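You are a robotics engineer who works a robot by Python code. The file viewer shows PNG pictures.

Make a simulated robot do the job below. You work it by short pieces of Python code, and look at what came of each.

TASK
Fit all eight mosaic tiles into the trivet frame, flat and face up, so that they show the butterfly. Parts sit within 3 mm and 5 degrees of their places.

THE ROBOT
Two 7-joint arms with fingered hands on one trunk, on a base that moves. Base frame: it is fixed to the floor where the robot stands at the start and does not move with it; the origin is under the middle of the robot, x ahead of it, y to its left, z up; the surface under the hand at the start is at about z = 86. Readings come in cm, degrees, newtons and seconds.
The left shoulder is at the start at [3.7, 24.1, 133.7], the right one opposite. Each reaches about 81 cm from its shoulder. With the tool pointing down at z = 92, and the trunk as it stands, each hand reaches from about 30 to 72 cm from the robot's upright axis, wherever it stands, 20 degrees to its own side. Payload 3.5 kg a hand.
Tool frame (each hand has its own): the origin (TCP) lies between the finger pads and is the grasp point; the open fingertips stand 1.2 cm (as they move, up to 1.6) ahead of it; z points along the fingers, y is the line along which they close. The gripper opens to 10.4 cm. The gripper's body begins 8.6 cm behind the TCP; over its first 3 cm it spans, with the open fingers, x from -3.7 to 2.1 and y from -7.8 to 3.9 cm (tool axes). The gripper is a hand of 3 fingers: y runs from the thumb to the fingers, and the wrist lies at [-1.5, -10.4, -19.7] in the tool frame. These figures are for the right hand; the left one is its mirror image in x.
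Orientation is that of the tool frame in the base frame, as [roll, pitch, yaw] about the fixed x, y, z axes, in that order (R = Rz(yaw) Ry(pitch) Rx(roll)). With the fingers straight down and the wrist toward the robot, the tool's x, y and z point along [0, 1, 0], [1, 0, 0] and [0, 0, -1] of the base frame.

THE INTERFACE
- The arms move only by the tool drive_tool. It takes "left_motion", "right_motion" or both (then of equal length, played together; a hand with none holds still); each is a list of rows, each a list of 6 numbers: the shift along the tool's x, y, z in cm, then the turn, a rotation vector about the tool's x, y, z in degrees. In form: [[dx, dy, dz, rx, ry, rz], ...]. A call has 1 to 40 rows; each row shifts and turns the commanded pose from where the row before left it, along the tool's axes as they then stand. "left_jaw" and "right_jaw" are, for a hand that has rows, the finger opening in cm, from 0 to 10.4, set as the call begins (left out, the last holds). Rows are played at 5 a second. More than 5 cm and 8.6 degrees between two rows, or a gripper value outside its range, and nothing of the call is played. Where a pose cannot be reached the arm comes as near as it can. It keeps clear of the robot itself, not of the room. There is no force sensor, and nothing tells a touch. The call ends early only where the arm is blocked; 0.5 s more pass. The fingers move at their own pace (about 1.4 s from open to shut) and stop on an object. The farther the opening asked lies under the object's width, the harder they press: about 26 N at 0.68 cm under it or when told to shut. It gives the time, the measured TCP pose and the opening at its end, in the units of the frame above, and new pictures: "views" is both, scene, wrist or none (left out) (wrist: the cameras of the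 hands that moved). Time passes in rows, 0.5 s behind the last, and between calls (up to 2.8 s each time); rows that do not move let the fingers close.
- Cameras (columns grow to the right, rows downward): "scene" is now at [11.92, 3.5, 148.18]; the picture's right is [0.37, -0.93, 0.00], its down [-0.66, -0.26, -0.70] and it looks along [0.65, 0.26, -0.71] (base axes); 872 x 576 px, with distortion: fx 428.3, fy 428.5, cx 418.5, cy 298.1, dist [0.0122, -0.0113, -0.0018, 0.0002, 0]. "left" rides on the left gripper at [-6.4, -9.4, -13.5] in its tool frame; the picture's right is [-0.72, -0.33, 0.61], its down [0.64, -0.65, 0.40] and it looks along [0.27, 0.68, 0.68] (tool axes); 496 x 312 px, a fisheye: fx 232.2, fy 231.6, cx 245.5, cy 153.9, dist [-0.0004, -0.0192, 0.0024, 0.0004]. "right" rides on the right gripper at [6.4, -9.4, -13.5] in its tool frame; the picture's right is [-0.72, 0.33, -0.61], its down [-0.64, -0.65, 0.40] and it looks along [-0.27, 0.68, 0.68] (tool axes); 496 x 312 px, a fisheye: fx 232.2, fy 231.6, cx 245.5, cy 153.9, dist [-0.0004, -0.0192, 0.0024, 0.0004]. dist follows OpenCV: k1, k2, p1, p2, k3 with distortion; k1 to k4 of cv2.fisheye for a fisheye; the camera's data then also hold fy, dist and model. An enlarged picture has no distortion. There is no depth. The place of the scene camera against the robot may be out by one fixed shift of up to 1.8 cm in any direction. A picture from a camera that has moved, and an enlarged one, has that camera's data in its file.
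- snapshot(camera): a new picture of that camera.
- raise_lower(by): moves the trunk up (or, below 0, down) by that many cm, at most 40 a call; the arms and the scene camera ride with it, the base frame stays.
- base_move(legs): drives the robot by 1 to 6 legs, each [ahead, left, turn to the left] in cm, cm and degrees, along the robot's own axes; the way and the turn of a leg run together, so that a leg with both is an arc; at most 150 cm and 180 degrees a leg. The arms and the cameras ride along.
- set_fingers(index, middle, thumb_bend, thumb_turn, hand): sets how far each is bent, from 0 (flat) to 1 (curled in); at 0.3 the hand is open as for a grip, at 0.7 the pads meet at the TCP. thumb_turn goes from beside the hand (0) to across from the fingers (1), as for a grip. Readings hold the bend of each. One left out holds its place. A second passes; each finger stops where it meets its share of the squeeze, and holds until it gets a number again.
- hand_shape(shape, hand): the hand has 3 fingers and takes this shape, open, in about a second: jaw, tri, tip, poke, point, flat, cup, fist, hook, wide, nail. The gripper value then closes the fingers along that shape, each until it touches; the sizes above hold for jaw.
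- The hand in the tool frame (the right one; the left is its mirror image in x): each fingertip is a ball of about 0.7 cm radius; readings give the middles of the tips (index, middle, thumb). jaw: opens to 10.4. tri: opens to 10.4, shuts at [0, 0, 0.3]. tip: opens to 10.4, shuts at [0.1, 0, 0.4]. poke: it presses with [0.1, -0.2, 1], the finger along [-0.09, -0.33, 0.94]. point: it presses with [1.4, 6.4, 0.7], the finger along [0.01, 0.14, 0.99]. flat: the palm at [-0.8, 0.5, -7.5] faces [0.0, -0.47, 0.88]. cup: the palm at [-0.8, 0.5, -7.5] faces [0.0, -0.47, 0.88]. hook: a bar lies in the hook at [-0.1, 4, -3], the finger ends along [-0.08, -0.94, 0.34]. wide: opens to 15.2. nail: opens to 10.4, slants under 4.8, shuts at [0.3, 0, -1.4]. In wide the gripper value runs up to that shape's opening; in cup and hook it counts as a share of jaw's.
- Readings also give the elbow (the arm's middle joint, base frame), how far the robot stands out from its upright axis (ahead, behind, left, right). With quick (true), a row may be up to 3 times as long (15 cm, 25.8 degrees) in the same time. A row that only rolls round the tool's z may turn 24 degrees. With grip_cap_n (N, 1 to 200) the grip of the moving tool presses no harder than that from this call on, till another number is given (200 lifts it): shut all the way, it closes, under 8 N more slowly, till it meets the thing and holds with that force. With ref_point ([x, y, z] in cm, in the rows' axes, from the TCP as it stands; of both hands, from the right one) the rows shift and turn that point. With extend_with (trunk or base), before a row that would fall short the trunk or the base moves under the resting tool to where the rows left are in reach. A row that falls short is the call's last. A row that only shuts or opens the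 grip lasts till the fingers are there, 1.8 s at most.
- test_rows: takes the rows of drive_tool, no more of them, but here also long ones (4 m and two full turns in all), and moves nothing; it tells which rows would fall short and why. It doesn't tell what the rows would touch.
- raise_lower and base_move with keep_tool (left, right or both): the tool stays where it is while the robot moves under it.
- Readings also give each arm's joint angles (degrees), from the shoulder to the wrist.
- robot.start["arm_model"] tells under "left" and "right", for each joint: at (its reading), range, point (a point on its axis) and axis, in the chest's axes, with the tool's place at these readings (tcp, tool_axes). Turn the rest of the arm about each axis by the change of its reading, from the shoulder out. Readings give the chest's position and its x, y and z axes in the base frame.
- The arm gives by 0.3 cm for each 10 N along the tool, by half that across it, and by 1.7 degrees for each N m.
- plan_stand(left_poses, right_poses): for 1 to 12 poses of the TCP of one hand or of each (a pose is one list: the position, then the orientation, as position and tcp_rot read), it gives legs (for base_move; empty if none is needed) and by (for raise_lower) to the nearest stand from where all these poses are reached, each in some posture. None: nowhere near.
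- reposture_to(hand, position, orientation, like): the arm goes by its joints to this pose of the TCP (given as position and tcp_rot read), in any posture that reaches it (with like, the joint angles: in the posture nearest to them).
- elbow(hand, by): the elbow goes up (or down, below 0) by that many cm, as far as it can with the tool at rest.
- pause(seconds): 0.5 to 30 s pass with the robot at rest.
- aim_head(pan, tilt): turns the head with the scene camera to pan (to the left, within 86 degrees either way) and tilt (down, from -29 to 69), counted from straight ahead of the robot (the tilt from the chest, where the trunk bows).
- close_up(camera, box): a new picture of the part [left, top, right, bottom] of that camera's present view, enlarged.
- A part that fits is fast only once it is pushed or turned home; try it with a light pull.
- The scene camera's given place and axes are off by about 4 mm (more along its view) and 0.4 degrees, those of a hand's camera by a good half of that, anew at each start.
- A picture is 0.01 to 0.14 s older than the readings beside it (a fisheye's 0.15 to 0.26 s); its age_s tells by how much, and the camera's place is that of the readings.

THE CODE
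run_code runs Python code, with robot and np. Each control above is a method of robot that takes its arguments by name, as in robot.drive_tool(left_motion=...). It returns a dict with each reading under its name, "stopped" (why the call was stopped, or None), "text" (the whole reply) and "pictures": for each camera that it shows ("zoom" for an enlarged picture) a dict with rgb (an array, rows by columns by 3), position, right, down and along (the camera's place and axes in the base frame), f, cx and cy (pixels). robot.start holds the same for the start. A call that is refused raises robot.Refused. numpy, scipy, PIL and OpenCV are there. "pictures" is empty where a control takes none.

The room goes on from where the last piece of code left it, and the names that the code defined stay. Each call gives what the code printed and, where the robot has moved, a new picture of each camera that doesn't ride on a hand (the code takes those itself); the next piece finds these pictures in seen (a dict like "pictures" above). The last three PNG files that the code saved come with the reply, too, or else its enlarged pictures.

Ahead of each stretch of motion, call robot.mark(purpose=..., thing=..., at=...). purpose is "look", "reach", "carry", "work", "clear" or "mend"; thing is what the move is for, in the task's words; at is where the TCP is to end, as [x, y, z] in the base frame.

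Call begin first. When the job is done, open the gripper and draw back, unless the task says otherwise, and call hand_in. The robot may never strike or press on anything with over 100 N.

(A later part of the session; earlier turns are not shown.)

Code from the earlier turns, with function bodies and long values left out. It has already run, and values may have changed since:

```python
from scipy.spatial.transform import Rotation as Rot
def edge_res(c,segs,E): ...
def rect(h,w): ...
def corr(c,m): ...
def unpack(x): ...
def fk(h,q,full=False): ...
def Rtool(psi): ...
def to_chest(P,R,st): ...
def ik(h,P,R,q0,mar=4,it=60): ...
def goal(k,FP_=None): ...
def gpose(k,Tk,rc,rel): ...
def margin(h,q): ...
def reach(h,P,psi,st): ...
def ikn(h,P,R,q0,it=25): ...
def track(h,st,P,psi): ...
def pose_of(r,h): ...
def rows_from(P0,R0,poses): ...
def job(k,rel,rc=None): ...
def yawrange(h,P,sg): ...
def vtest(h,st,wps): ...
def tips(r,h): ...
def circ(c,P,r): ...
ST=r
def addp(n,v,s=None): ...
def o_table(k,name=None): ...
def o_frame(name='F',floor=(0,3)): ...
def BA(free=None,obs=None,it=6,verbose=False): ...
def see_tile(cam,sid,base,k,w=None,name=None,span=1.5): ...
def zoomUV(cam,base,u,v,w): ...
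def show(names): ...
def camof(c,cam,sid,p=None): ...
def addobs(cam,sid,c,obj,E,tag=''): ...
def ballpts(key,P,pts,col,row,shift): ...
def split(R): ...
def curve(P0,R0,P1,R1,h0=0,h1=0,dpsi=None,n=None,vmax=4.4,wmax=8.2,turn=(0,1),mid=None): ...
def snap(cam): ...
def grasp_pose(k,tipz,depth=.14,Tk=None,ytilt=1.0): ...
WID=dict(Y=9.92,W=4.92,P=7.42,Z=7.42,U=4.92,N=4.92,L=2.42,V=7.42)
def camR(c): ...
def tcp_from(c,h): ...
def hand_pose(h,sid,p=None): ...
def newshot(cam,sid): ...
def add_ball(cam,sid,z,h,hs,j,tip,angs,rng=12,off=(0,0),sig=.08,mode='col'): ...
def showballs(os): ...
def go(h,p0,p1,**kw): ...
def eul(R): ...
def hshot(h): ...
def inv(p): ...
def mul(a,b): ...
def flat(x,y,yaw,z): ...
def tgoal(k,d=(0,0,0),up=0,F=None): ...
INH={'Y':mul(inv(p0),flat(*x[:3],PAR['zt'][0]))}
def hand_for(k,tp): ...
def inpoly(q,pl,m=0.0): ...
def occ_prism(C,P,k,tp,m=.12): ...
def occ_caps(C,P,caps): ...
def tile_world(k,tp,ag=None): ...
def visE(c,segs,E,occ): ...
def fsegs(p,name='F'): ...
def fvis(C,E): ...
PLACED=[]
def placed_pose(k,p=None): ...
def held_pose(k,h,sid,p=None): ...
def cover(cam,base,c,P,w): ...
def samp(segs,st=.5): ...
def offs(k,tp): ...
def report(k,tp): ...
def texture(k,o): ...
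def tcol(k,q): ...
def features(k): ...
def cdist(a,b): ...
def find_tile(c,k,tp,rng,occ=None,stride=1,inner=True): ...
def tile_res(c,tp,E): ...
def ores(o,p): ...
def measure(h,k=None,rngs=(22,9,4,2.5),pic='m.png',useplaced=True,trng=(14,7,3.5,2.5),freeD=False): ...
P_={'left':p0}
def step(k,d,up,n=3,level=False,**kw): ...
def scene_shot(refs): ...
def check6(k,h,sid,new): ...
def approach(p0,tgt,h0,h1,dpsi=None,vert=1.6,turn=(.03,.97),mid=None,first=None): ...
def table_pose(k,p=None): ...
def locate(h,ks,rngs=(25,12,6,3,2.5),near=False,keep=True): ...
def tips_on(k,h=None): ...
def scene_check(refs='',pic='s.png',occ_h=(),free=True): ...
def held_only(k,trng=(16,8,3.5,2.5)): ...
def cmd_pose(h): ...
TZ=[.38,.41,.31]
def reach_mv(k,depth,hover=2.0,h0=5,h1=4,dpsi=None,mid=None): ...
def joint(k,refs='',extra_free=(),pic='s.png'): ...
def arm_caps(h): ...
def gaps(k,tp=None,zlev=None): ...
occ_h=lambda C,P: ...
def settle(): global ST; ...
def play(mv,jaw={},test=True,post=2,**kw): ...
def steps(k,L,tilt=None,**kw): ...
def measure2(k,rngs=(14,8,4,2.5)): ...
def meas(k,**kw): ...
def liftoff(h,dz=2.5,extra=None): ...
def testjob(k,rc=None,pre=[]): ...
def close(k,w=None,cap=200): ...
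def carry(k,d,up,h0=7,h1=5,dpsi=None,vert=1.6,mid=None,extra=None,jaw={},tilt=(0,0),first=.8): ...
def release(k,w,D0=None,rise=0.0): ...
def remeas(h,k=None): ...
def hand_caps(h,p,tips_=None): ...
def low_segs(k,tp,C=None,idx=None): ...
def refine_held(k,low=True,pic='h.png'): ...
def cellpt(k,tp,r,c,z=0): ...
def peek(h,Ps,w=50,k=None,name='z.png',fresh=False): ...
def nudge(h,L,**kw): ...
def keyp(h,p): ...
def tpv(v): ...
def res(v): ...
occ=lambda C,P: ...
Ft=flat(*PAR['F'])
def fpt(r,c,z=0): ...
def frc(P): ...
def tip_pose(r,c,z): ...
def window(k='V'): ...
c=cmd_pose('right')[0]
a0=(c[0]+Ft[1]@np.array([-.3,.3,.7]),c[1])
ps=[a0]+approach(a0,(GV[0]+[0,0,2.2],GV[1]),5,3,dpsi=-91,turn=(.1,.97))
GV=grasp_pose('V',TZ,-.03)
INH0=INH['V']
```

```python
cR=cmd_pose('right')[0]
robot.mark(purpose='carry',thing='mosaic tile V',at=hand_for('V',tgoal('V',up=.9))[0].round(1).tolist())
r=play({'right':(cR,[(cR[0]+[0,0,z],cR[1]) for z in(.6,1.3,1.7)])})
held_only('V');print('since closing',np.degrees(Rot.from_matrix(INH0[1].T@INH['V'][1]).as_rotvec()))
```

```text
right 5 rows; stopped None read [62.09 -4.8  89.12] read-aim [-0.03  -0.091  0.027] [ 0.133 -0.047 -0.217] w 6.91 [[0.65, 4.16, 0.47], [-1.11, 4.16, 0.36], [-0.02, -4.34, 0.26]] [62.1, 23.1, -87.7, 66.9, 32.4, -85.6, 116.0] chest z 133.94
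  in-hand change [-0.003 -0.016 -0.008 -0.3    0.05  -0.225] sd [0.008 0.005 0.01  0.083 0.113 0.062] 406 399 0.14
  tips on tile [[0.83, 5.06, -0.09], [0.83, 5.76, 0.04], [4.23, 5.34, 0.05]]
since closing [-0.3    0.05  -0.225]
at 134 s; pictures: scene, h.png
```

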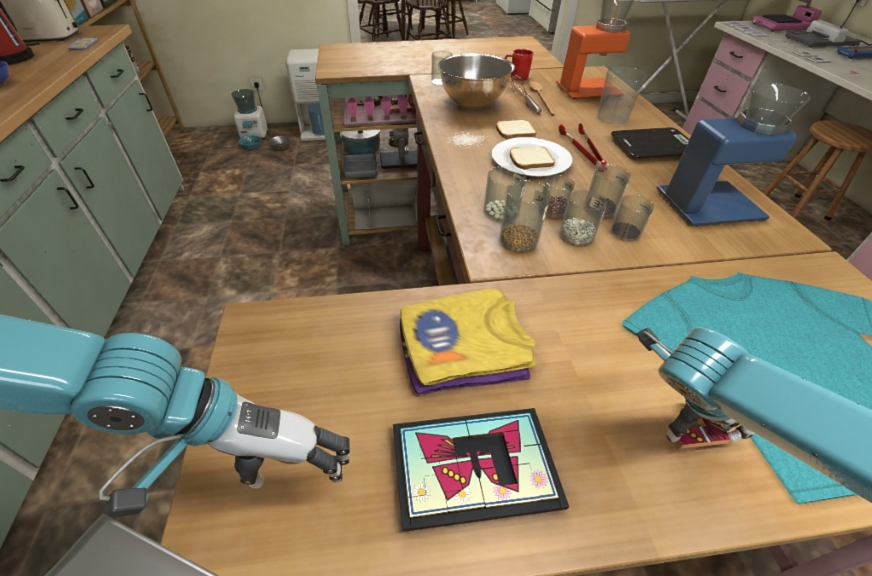

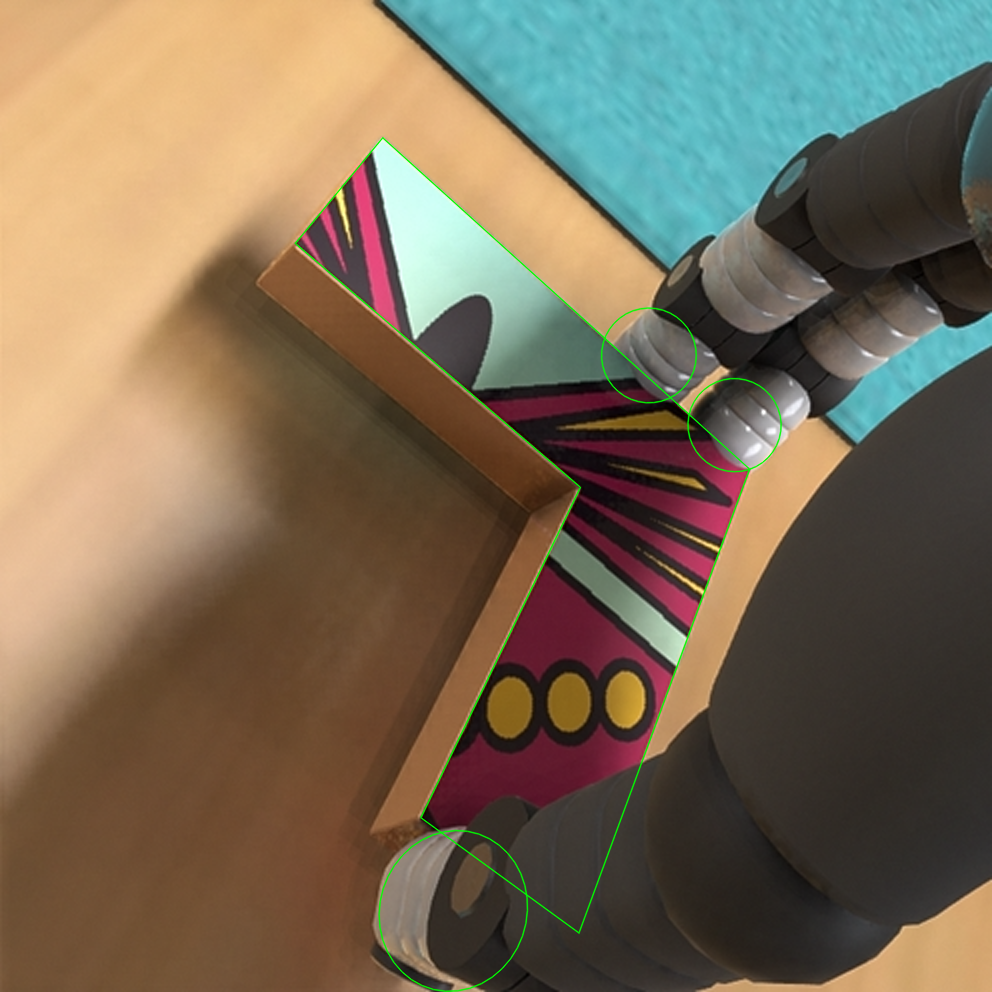

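```python
g=tgoal('V',np.array([.07,.01,.45]),1.8);tgt=hand_for('V',g);tgt=(tgt[0]-np.array([-.1,.12,.15]),tgt[1]);c=cmd_pose('right')[0]
ps=curve(*c,tgt[0]+[0,0,1.3],tgt[1],h0=3.5,h1=2.,dpsi=91,turn=(.03,.95))+[(tgt[0]+[0,0,.45],tgt[1]),tgt];print([p[0].round(1).tolist() for p in ps])
r=play({'right':(c,ps)})
meas('V');refine_held('V',low=False);print('since closing',np.degrees(Rot.from_matrix(INH0[1].T@INH['V'][1]).as_rotvec()));vV=window()
```

```text
[[62.1, -4.0, 90.0], [62.0, -1.9, 90.8], [61.8, 0.7, 91.4], [61.6, 3.4, 91.8], [61.5, 6.3, 92.1], [61.3, 9.2, 92.3], [61.1, 12.1, 92.5], [61.0, 15.1, 92.5], [60.8, 18.0, 92.6], [60.6, 20.8, 92.5], [60.5, 23.4, 92.3], [60.4, 24.9, 92.0], [60.4, 25.6, 91.5], [60.4, 25.6, 90.7], [60.4, 25.6, 90.2]]
right 17 rows; stopped None read [60.38 25.64 90.16] read-aim [ 0.02   0.056 -0.071] [-0.09   0.    -0.236] w 6.79 [[0.65, 4.16, 0.47], [-1.11, 4.16, 0.36], [-0.02, -4.34, 0.26]] [66.2, 17.1, -107.2, 100.6, 19.9, -60.3, 79.3] chest z 133.82
right 76 true [60.237 25.72  90.332] [179.238   0.82   94.014] -aim [-0.123  0.135  0.1  ] [-0.19  -0.27  -0.518] res {'DL': (59, 0.1), 'DN': (56, 0.25), 'DZ': (534, 0.15), 'DY': (523, 0.16), 'DU': (260, 0.22), 'DW': (590, 0.15), 'F': (462, 0.32), 'DP': (473, 0.12)}
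  in-hand change [-0.038  0.019  0.027  0.477  0.029  0.186] sd [0.008 0.005 0.011 0.092 0.111 0.066] 378 364 0.13
  tile off its place (far,left,up) [0.021 0.036 1.777] turn [ 0.268 -0.226  0.118] bottom over floor 1.75 1.81
   {'Y': array([-0.024,  0.066, -0.081]), 'W': array([0.001, 0.068, 0.486]), 'P': array([0.048, 0.116, 0.178]), 'Z': array([0.037, 0.055, 0.297]), 'U': array([-0.086, -0.015, -0.392]), 'N': array([-0.065,  0.023, -0.317]), 'L': array([ 0.06 ,  0.029, -0.151])}
  gaps {'W': 0.157, 'P': 0.118, 'Z': 0.05, 'U': 0.011, 'N': 0.094, 'L': 0.112}
  refined sd [0.005 0.003 0.006 0.049 0.058 0.034] [(224, 0.3), (279, 0.26)]
  tile off its place (far,left,up) [0.01  0.033 1.788] turn [ 0.304 -0.21   0.165] bottom over floor 1.76 1.82
  gaps {'W': 0.153, 'P': 0.133, 'Z': 0.04, 'U': 0.016, 'N': 0.089, 'L': 0.12}
since closing [0.214 0.095 0.007]
best [0.06  0.021 0.619] gap 0.054 far [np.float64(-0.0), np.float64(0.115)] left [np.float64(-0.034), np.float64(0.076)] yaw [np.float64(-0.531), np.float64(1.369)]
at 138 s; pictures: scene, m.png, h.png
```

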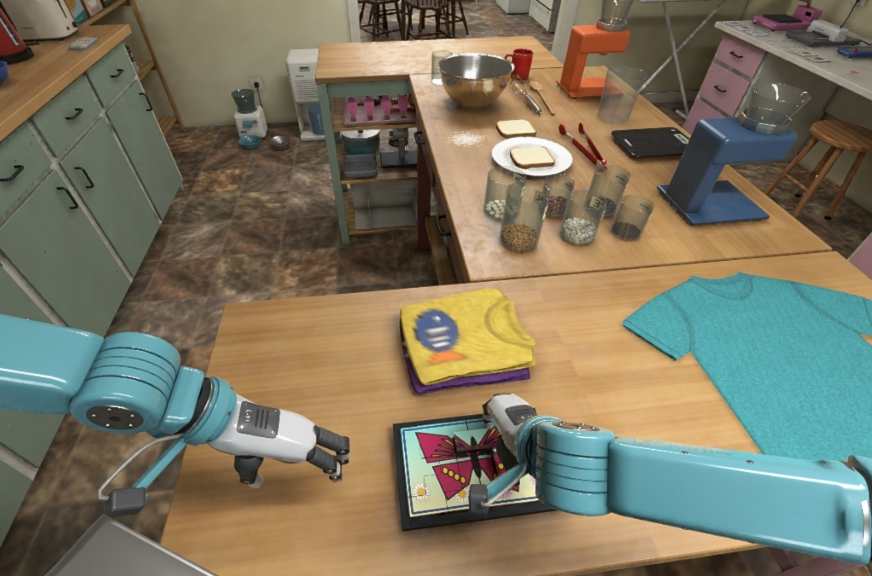

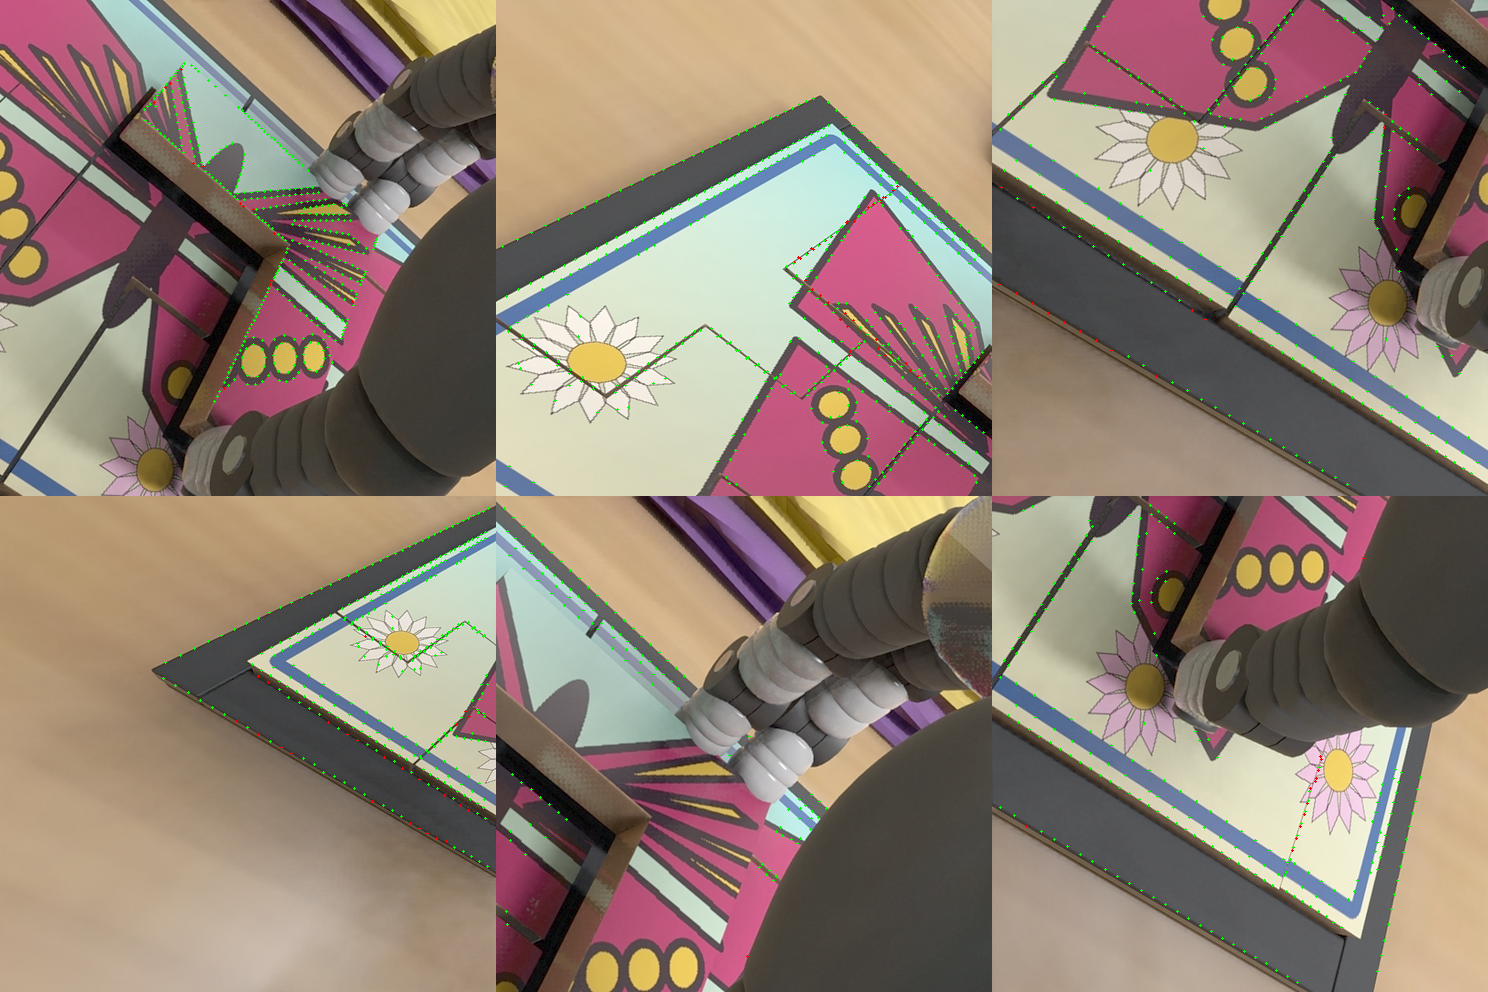

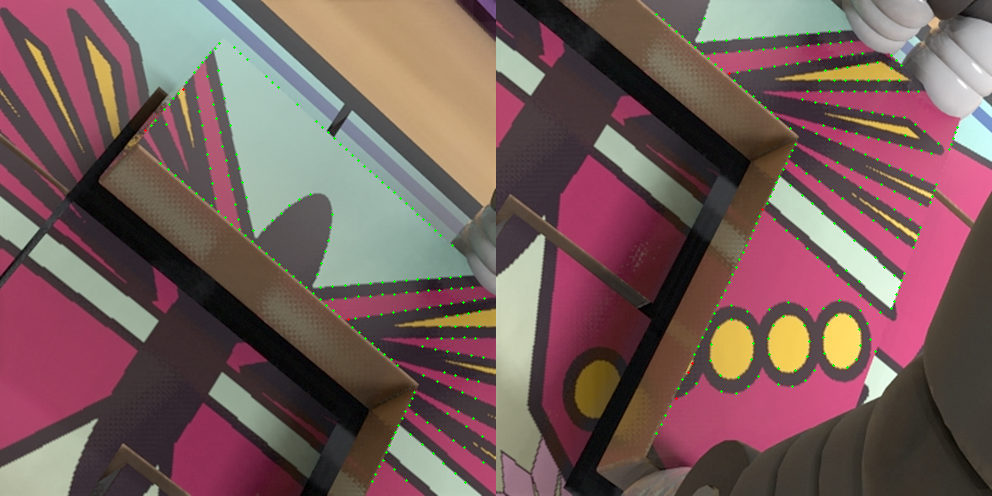

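```python
steps('V',[((.045,.02,.4),1.33)],tilt=(0,0))
meas('V');refine_held('V',low=False);vV=window()
```

```text
move [ 0.041 -0.012 -0.448] [-0.319  0.187  0.235]
right 3 rows; stopped None read [60.46 25.66 89.8 ] read-aim [ 0.182 -0.048 -0.083] [0.419 0.086 0.546] w 6.93 [[0.58, 3.99, 0.37], [-1.11, 4.16, 0.36], [0.09, -4.31, 0.29]] [65.8, 17.0, -107.4, 99.7, 19.6, -59.3, 78.8] chest z 133.82
  dq [-0.4 -0.1 -0.2 -0.9 -0.3  1.  -0.5]
right 77 true [60.344 25.669 89.877] [179.274   0.832  94.525] -aim [ 0.066 -0.039 -0.006] [ 0.305 -0.151  0.276] res {'DL': (62, 0.11), 'DN': (56, 0.22), 'DZ': (360, 0.17), 'DY': (356, 0.18), 'DU': (271, 0.21), 'DW': (423, 0.14), 'F': (385, 0.3), 'DP': (437, 0.14)}
  in-hand change [ 0.012  0.023 -0.039 -0.469  0.072 -0.033] sd [0.008 0.005 0.011 0.088 0.105 0.064] 381 367 0.14
  tile off its place (far,left,up) [0.117 0.006 1.294] turn [-0.176 -0.102  0.643] bottom over floor 1.28 1.31
   {'Y': array([-0.029,  0.067, -0.055]), 'W': array([-0.005,  0.068,  0.489]), 'P': array([0.044, 0.118, 0.196]), 'Z': array([0.032, 0.055, 0.279]), 'U': array([-0.088, -0.013, -0.379]), 'N': array([-0.065,  0.009, -0.484]), 'L': array([ 0.057,  0.033, -0.178])}
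  gaps {'W': 0.217, 'P': 0.048, 'Z': 0.119, 'U': 0.046, 'N': 0.048, 'L': -0.01}
  refined sd [0.005 0.003 0.006 0.051 0.059 0.035] [(225, 0.31), (274, 0.25)]
  tile off its place (far,left,up) [0.115 0.004 1.293] turn [-0.143 -0.106  0.674] bottom over floor 1.28 1.3
  gaps {'W': 0.216, 'P': 0.05, 'Z': 0.115, 'U': 0.042, 'N': 0.045, 'L': -0.01}
best [0.053 0.001 0.25 ] gap 0.061 far [np.float64(-0.032), np.float64(0.128)] left [np.float64(-0.064), np.float64(0.066)] yaw [np.float64(-0.8), np.float64(1.2)]
at 138 s; pictures: scene, m.png, h.png
```

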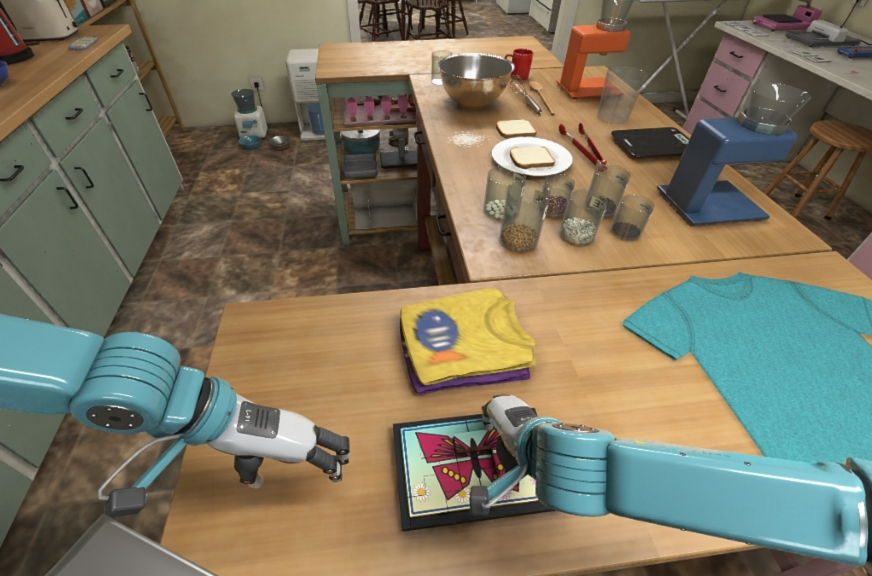

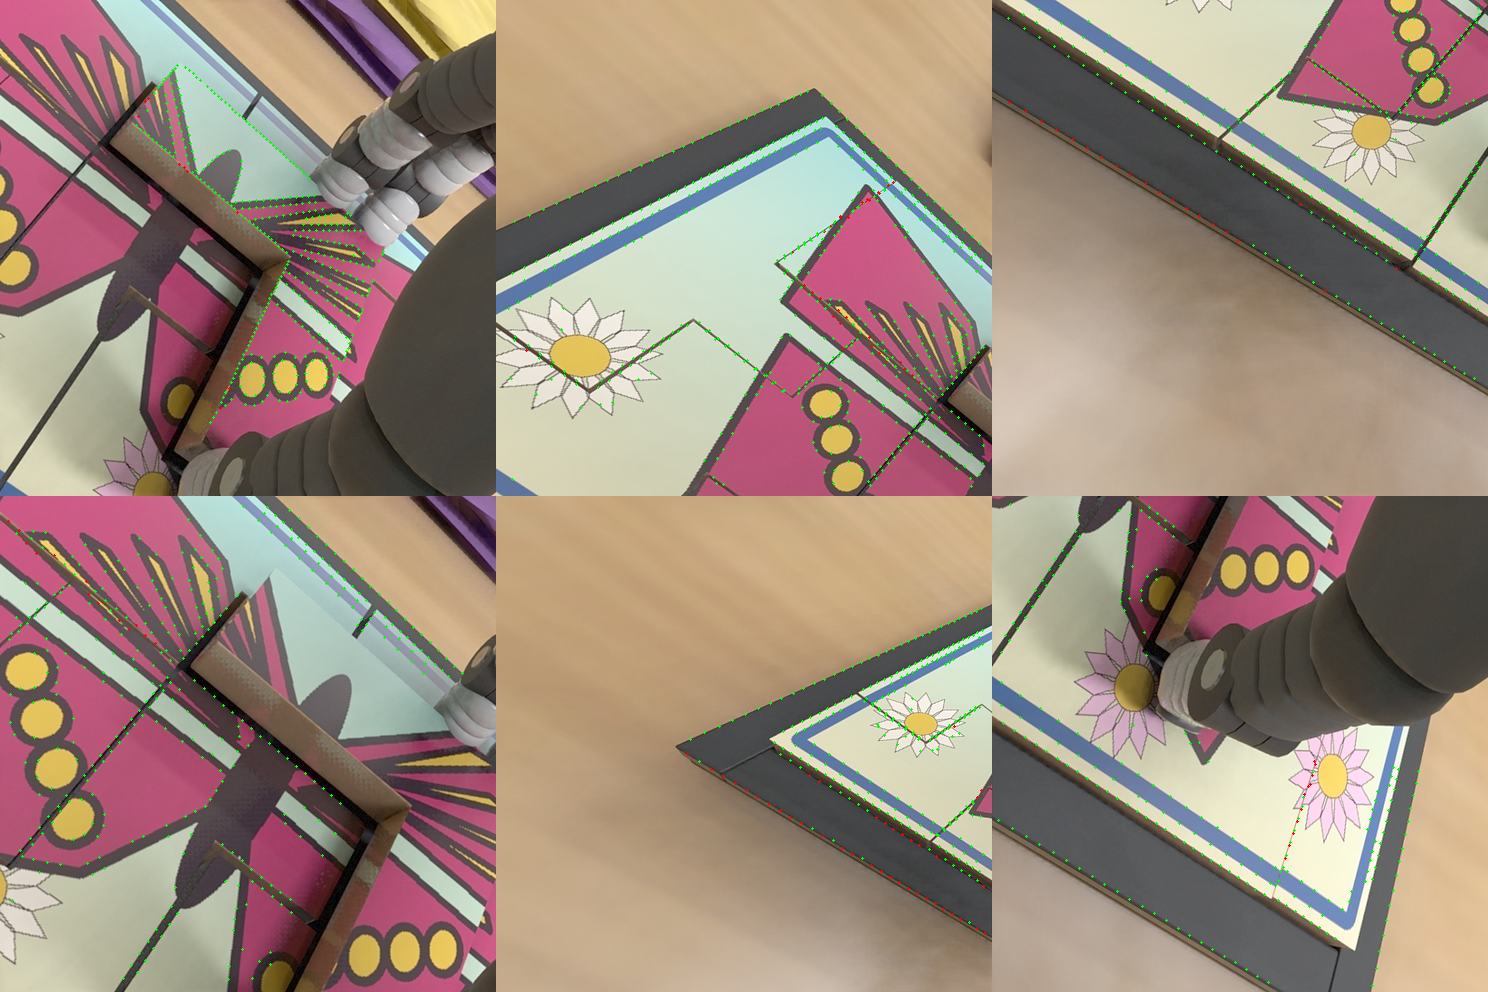

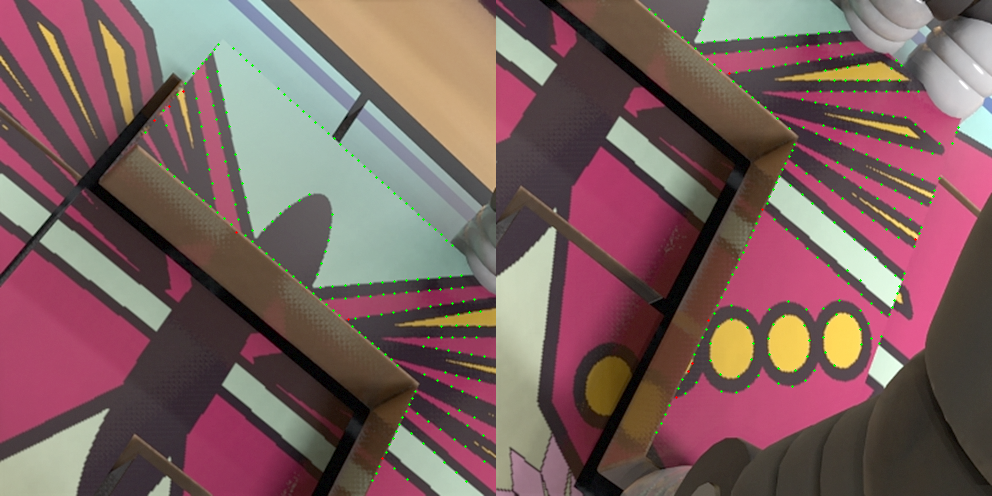

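```python
steps('V',[((.045,.005,.35),1.29),((.045,.005,.35),1.15),((.045,.005,.35),1.0)],tilt=(0,0))
meas('V');refine_held('V',low=False)
```

```text
move [-0.076  0.    -0.294] [ 0.135  0.116 -0.324]
right 5 rows; stopped None read [60.32 25.64 89.53] read-aim [ 0.052 -0.029 -0.054] [0.057 0.425 0.292] w 6.92 [[0.58, 3.99, 0.37], [-1.11, 4.16, 0.36], [-0.06, -4.25, 0.27]] [65.6, 16.9, -107.3, 99.3, 19.9, -59.4, 78.8] chest z 133.82
  dq [-0.2 -0.1  0.1 -0.4  0.3 -0.1  0. ]
right 78 true [60.279 25.656 89.668] [179.638   0.789  94.21 ] -aim [ 0.011 -0.013  0.084] [-0.119  0.25   0.004] res {'DL': (103, 0.12), 'DN': (111, 0.18), 'DZ': (589, 0.18), 'DY': (423, 0.16), 'DU': (341, 0.2), 'DW': (602, 0.2), 'F': (516, 0.5), 'DP': (454, 0.13)}
  in-hand change [ 0.022 -0.009  0.01  -0.19   0.025 -0.044] sd [0.009 0.005 0.011 0.094 0.114 0.068] 376 364 0.12
  tile off its place (far,left,up) [ 0.076 -0.017  1.087] turn [-0.291  0.282  0.31 ] bottom over floor 1.05 1.12
   {'Y': array([-0.012,  0.066, -0.068]), 'W': array([0.016, 0.07 , 0.487]), 'P': array([0.057, 0.119, 0.159]), 'Z': array([0.052, 0.057, 0.313]), 'U': array([-0.069, -0.014, -0.367]), 'N': array([-0.045,  0.009, -0.529]), 'L': array([ 0.066,  0.043, -0.155])}
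  gaps {'W': 0.224, 'P': 0.092, 'Z': 0.078, 'U': 0.048, 'N': 0.034, 'L': 0.064}
  refined sd [0.005 0.003 0.006 0.053 0.059 0.036] [(226, 0.27), (276, 0.25)]
  tile off its place (far,left,up) [ 0.069 -0.023  1.095] turn [-0.279  0.279  0.35 ] bottom over floor 1.06 1.13
  gaps {'W': 0.225, 'P': 0.101, 'Z': 0.068, 'U': 0.04, 'N': 0.028, 'L': 0.069}
at 140 s; pictures: scene, m.png, h.png
```

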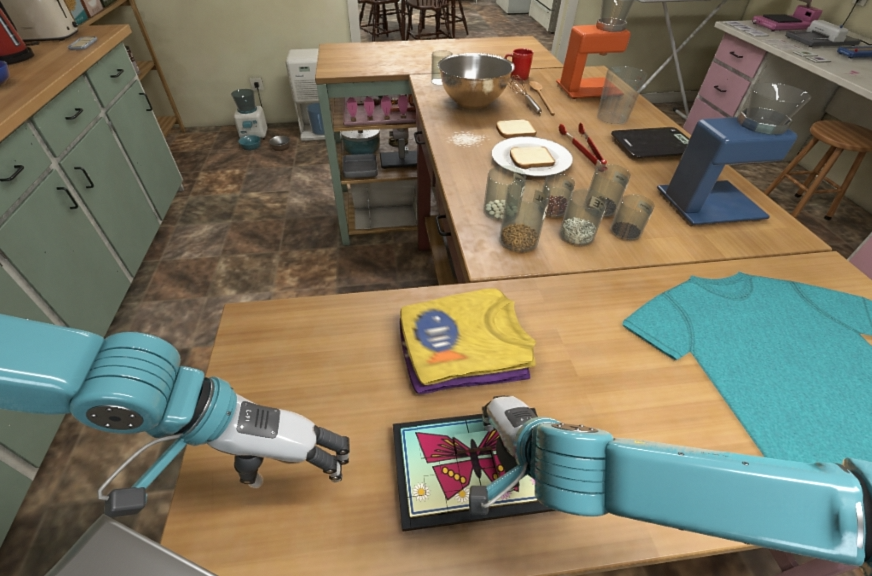

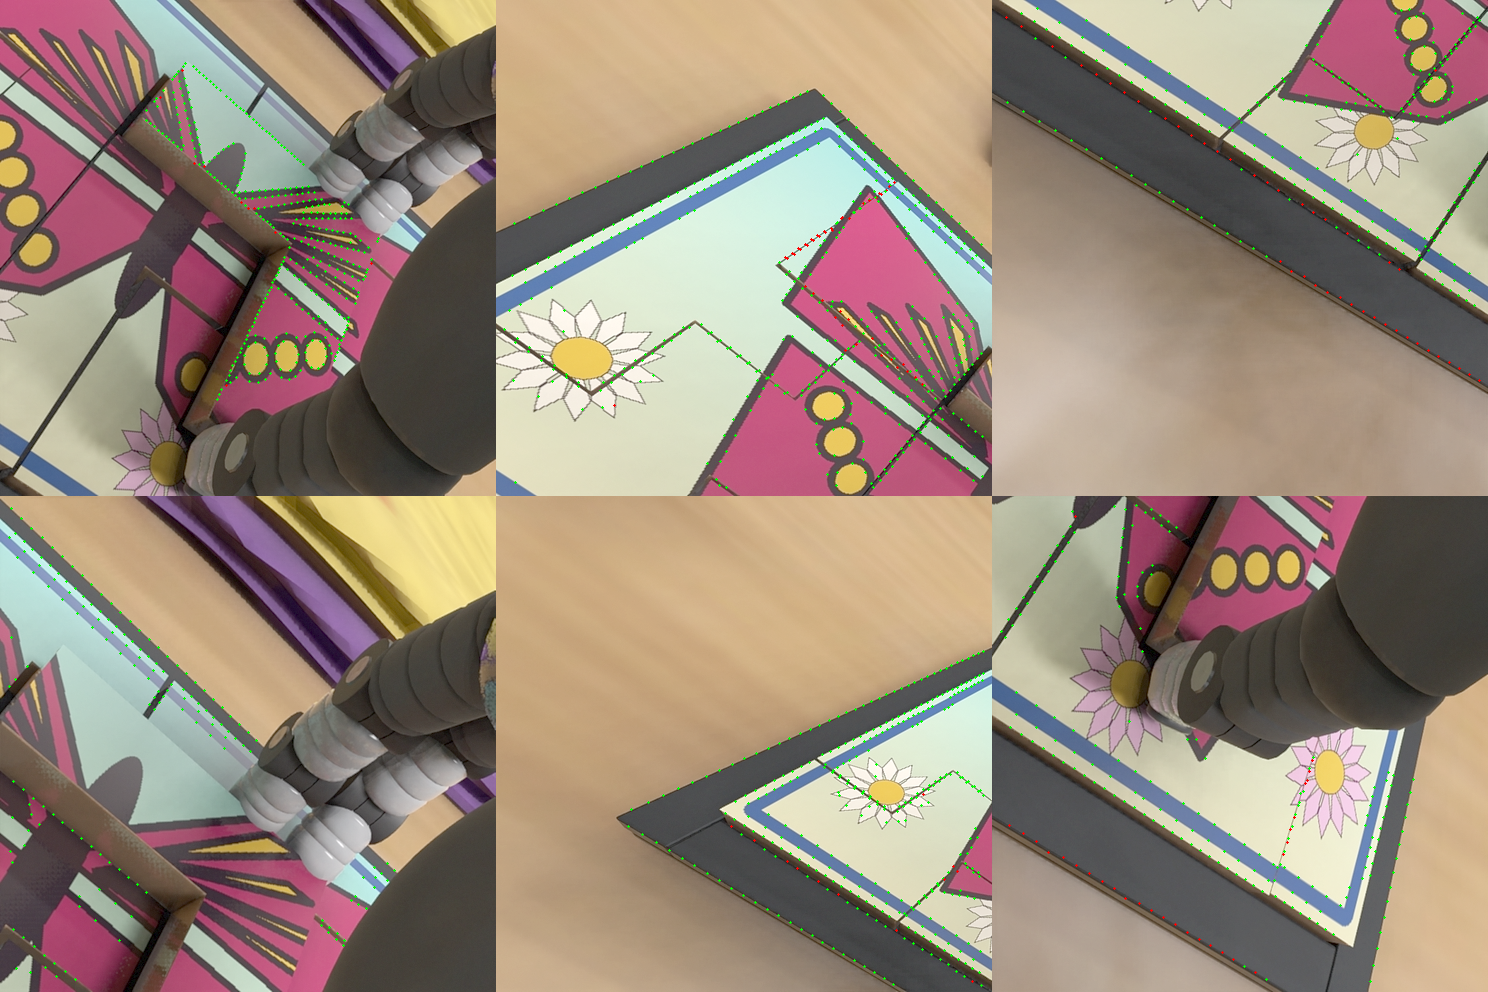

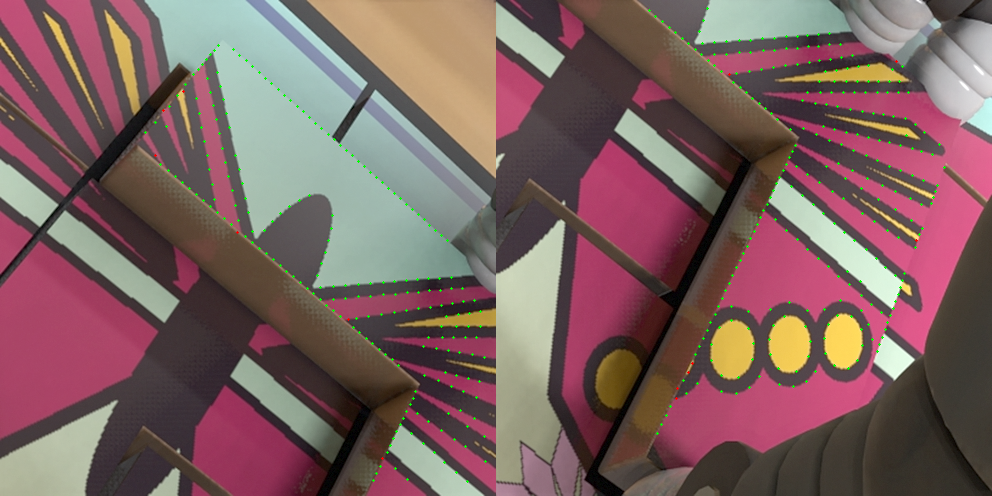

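```python
nudge('right',[(0,.035,.06,0),(0,.035,-.03,0)])
meas('V');refine_held('V',low=False)
```

```text
right 4 rows; stopped None read [60.31 25.64 89.52] read-aim [ 0.033 -0.051 -0.118] [0.177 0.176 0.188] w 6.86 [[0.58, 3.99, 0.37], [-1.11, 4.16, 0.36], [-0.14, -4.34, 0.35]] [65.5, 16.8, -107.3, 99.4, 19.7, -59.6, 79.0] chest z 133.82
right 79 true [60.24  25.747 89.649] [179.69    0.748  94.31 ] -aim [-0.037  0.056  0.011] [0.037 0.055 0.099] res {'DL': (104, 0.1), 'DN': (115, 0.2), 'DZ': (504, 0.2), 'DY': (429, 0.2), 'DU': (300, 0.24), 'DW': (618, 0.2), 'F': (571, 0.23), 'DP': (436, 0.19)}
  in-hand change [-0.019 -0.002 -0.011  0.011  0.123  0.387] sd [0.008 0.005 0.011 0.092 0.11  0.067] 390 380 0.13
  tile off its place (far,left,up) [0.014 0.07  1.065] turn [-0.226  0.456  0.836] bottom over floor 1.02 1.11
   {'Y': array([-0.004,  0.065,  0.007]), 'W': array([0.028, 0.061, 0.555]), 'P': array([0.066, 0.119, 0.262]), 'Z': array([0.006, 0.053, 0.435]), 'U': array([-0.035, -0.023, -0.192]), 'N': array([-0.008,  0.021, -0.281]), 'L': array([ 0.087,  0.048, -0.065])}
  gaps {'W': 0.113, 'P': 0.093, 'Z': 0.019, 'U': 0.017, 'N': 0.091, 'L': 0.124}
  refined sd [0.005 0.003 0.006 0.052 0.059 0.036] [(232, 0.28), (278, 0.23)]
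  tile off its place (far,left,up) [0.015 0.065 1.064] turn [-0.218  0.377  0.891] bottom over floor 1.03 1.1
  gaps {'W': 0.118, 'P': 0.095, 'Z': 0.017, 'U': 0.024, 'N': 0.084, 'L': 0.119}
at 141 s; pictures: scene, m.png, h.png
```

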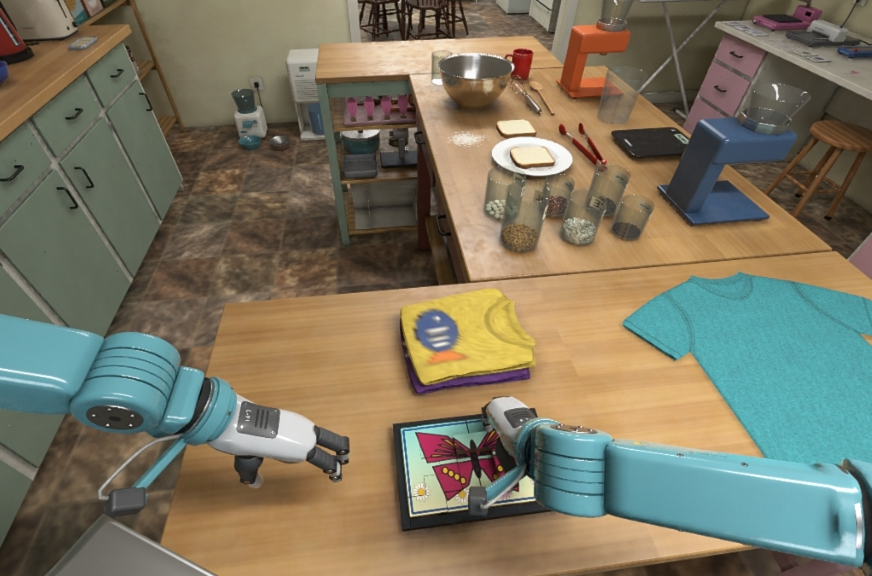

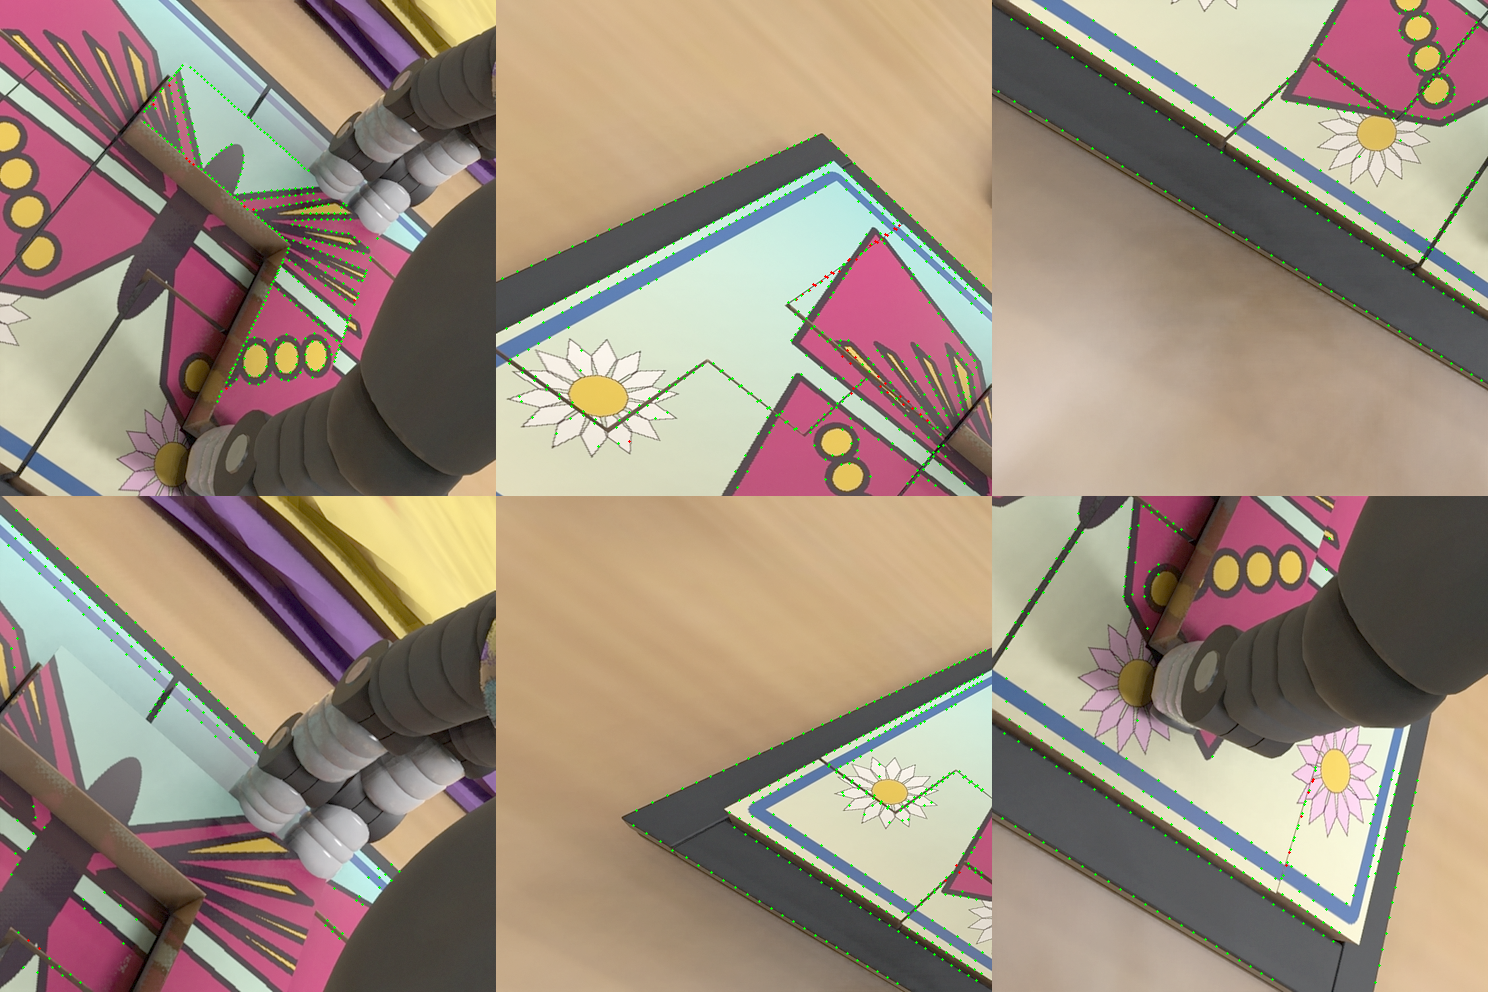

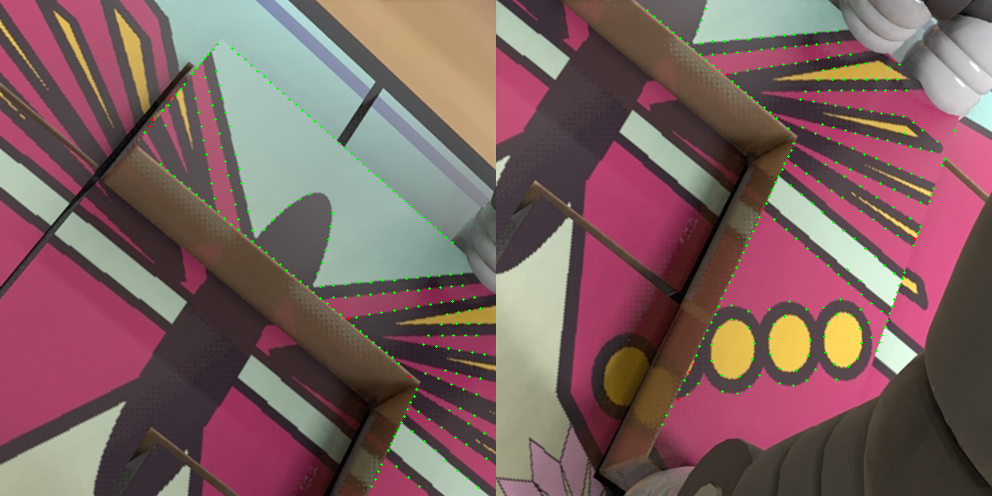

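```python
release('V',8.1,rise=.05)
p=P_['right'];print(frc(p[0]+np.array(ST['right_fingertips'])@p[1].T))
```

```text
right 3 rows; stopped None read [60.3  25.63 89.52] read-aim [ 0.06  -0.117 -0.179] [0.139 0.121 0.188] w 8.13 [[0.6, 4.72, 0.38], [-1.13, 4.83, 0.45], [-0.01, -4.92, 0.23]] [65.5, 16.8, -107.3, 99.4, 19.8, -59.5, 78.9] chest z 133.82
right 80 true [60.224 25.752 89.655] [179.684   0.783  94.308] -aim [-0.016  0.004 -0.044] [-0.034 -0.009 -0.002] res {'DL': (160, 0.12), 'DN': (137, 0.14), 'DV': (469, 0.23), 'DZ': (390, 0.16), 'DY': (254, 0.14), 'DU': (265, 0.2), 'DW': (352, 0.14), 'F': (394, 0.17), 'DP': (378, 0.15)}
{'Y': array([-0.006,  0.068,  0.008]), 'W': array([0.027, 0.065, 0.554]), 'P': array([0.066, 0.122, 0.241]), 'Z': array([-0.037,  0.054,  0.286]), 'U': array([-0.036, -0.018, -0.208]), 'N': array([-0.009,  0.002, -0.482]), 'L': array([0.097, 0.042, 0.014]), 'V': array([-0.069, -0.034, -0.407])}
  free fit V 469 0.13
  tile off its place (far,left,up) [-0.057 -0.039 -0.015] turn [ 0.04   0.144 -0.407] bottom over floor -0.02 -0.0
[[0.59, 5.05, 1.06], [0.55, 5.74, 1.02], [4.45, 5.32, 1.17]]
at 143 s; pictures: scene, m.png
```

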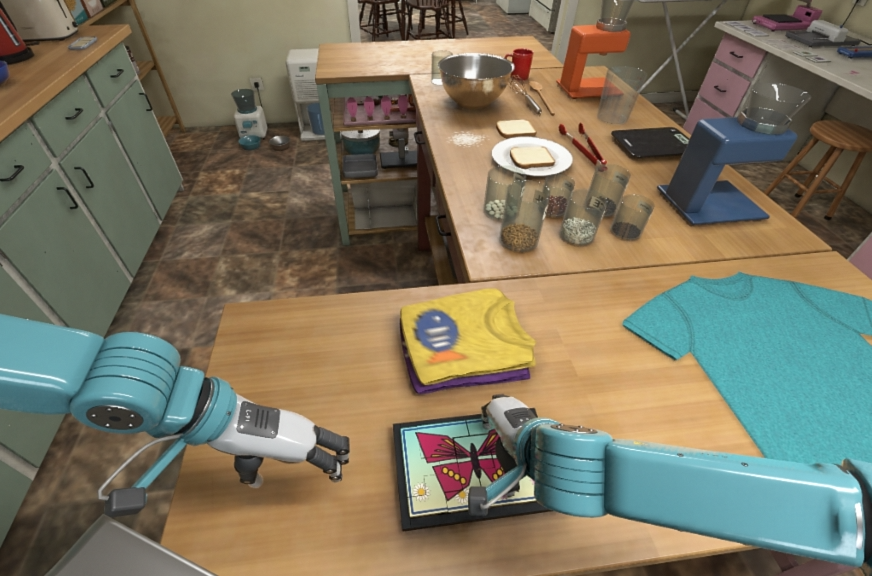

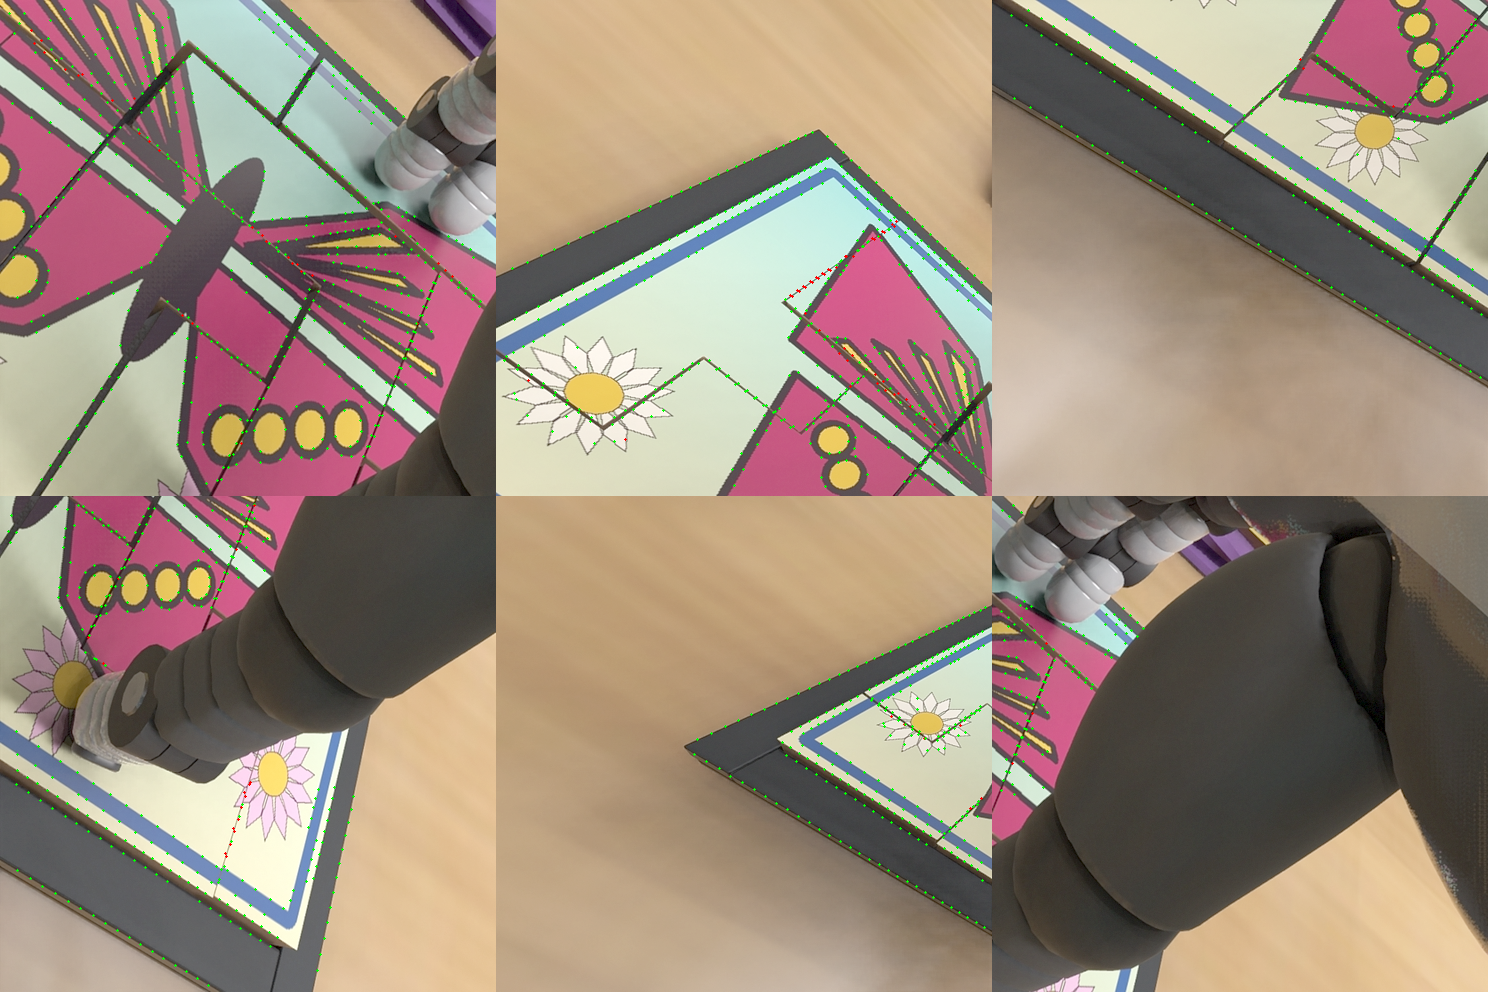

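```python
c=cmd_pose('right')[0];END=(np.array([58.,3.,99.]),Rtool(0));a0=(c[0]+[0,0,1.2],c[1]);ps=[a0]+curve(*a0,*END,h0=7,h1=0)
robot.mark(purpose='clear',thing='mosaic tile V',at=END[0].tolist())
r=play({'right':(c,ps)})
ss,new,old=scene_check('')
for k in PLACED:
    try:check6(k,'scene',ss,new)
    except Exception as e:print(k,'err',repr(e));break
```

```text
right 11 rows; stopped None read [57.98  3.16 98.95] read-aim [-0.02  0.16 -0.05] [ 0.1 -0.1 -0. ] w 8.14 [[0.6, 4.72, 0.38], [-1.13, 4.83, 0.45], [-0.01, -4.92, 0.23]] [84.4, 52.4, -109.4, 110.2, 42.7, -41.2, 56.5] chest z 133.88
frame [59.955 28.993  3.925 87.602] was [59.955 28.993  3.925 87.602]
  Y [-0.028  0.099  0.019] was [-0.006  0.068  0.008] 0.14
  W [-0.001  0.091  0.557] was [0.027 0.065 0.554] 0.12
  P [0.047 0.145 0.195] was [0.066 0.122 0.241] 0.11
  Z [-0.067  0.081  0.311] was [-0.037  0.054  0.286] 0.11
  U [-0.071  0.006 -0.258] was [-0.036 -0.018 -0.208] 0.2
  N [-0.041  0.025 -0.513] was [-0.009  0.002 -0.482] 0.12
  L [ 0.07   0.063 -0.022] was [0.097 0.042 0.014] 0.15
  V [-0.095 -0.01  -0.4  ] was [-0.069 -0.034 -0.407] 0.17
  free fit Y 378 0.1
  tile off its place (far,left,up) [-0.022  0.099 -0.017] turn [-0.101 -0.098  0.024] bottom over floor -0.03 -0.01
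  free fit W 540 0.09
  tile off its place (far,left,up) [-0.012  0.093  0.03 ] turn [0.011 0.104 0.567] bottom over floor 0.02 0.04
  free fit P 539 0.09
  tile off its place (far,left,up) [ 0.061  0.142 -0.029] turn [-0.07   0.023  0.167] bottom over floor -0.03 -0.02
  free fit Z 651 0.08
  tile off its place (far,left,up) [-0.083  0.088  0.044] turn [0.007 0.068 0.306] bottom over floor 0.04 0.05
  free fit U 542 0.14
  tile off its place (far,left,up) [-0.096  0.024  0.073] turn [-0.232  0.05  -0.314] bottom over floor 0.06 0.09
  free fit N 432 0.07
  tile off its place (far,left,up) [-0.03   0.015 -0.029] turn [ 0.093 -0.203 -0.423] bottom over floor -0.05 -0.01
  free fit L 393 0.08
  tile off its place (far,left,up) [0.029 0.088 0.082] turn [ 0.068 -0.127  0.013] bottom over floor 0.07 0.09
  free fit V 927 0.1
  tile off its place (far,left,up) [-0.086 -0.014 -0.021] turn [ 0.152  0.15  -0.381] bottom over floor -0.04 -0.01
at 145 s; pictures: scene, s.png
```

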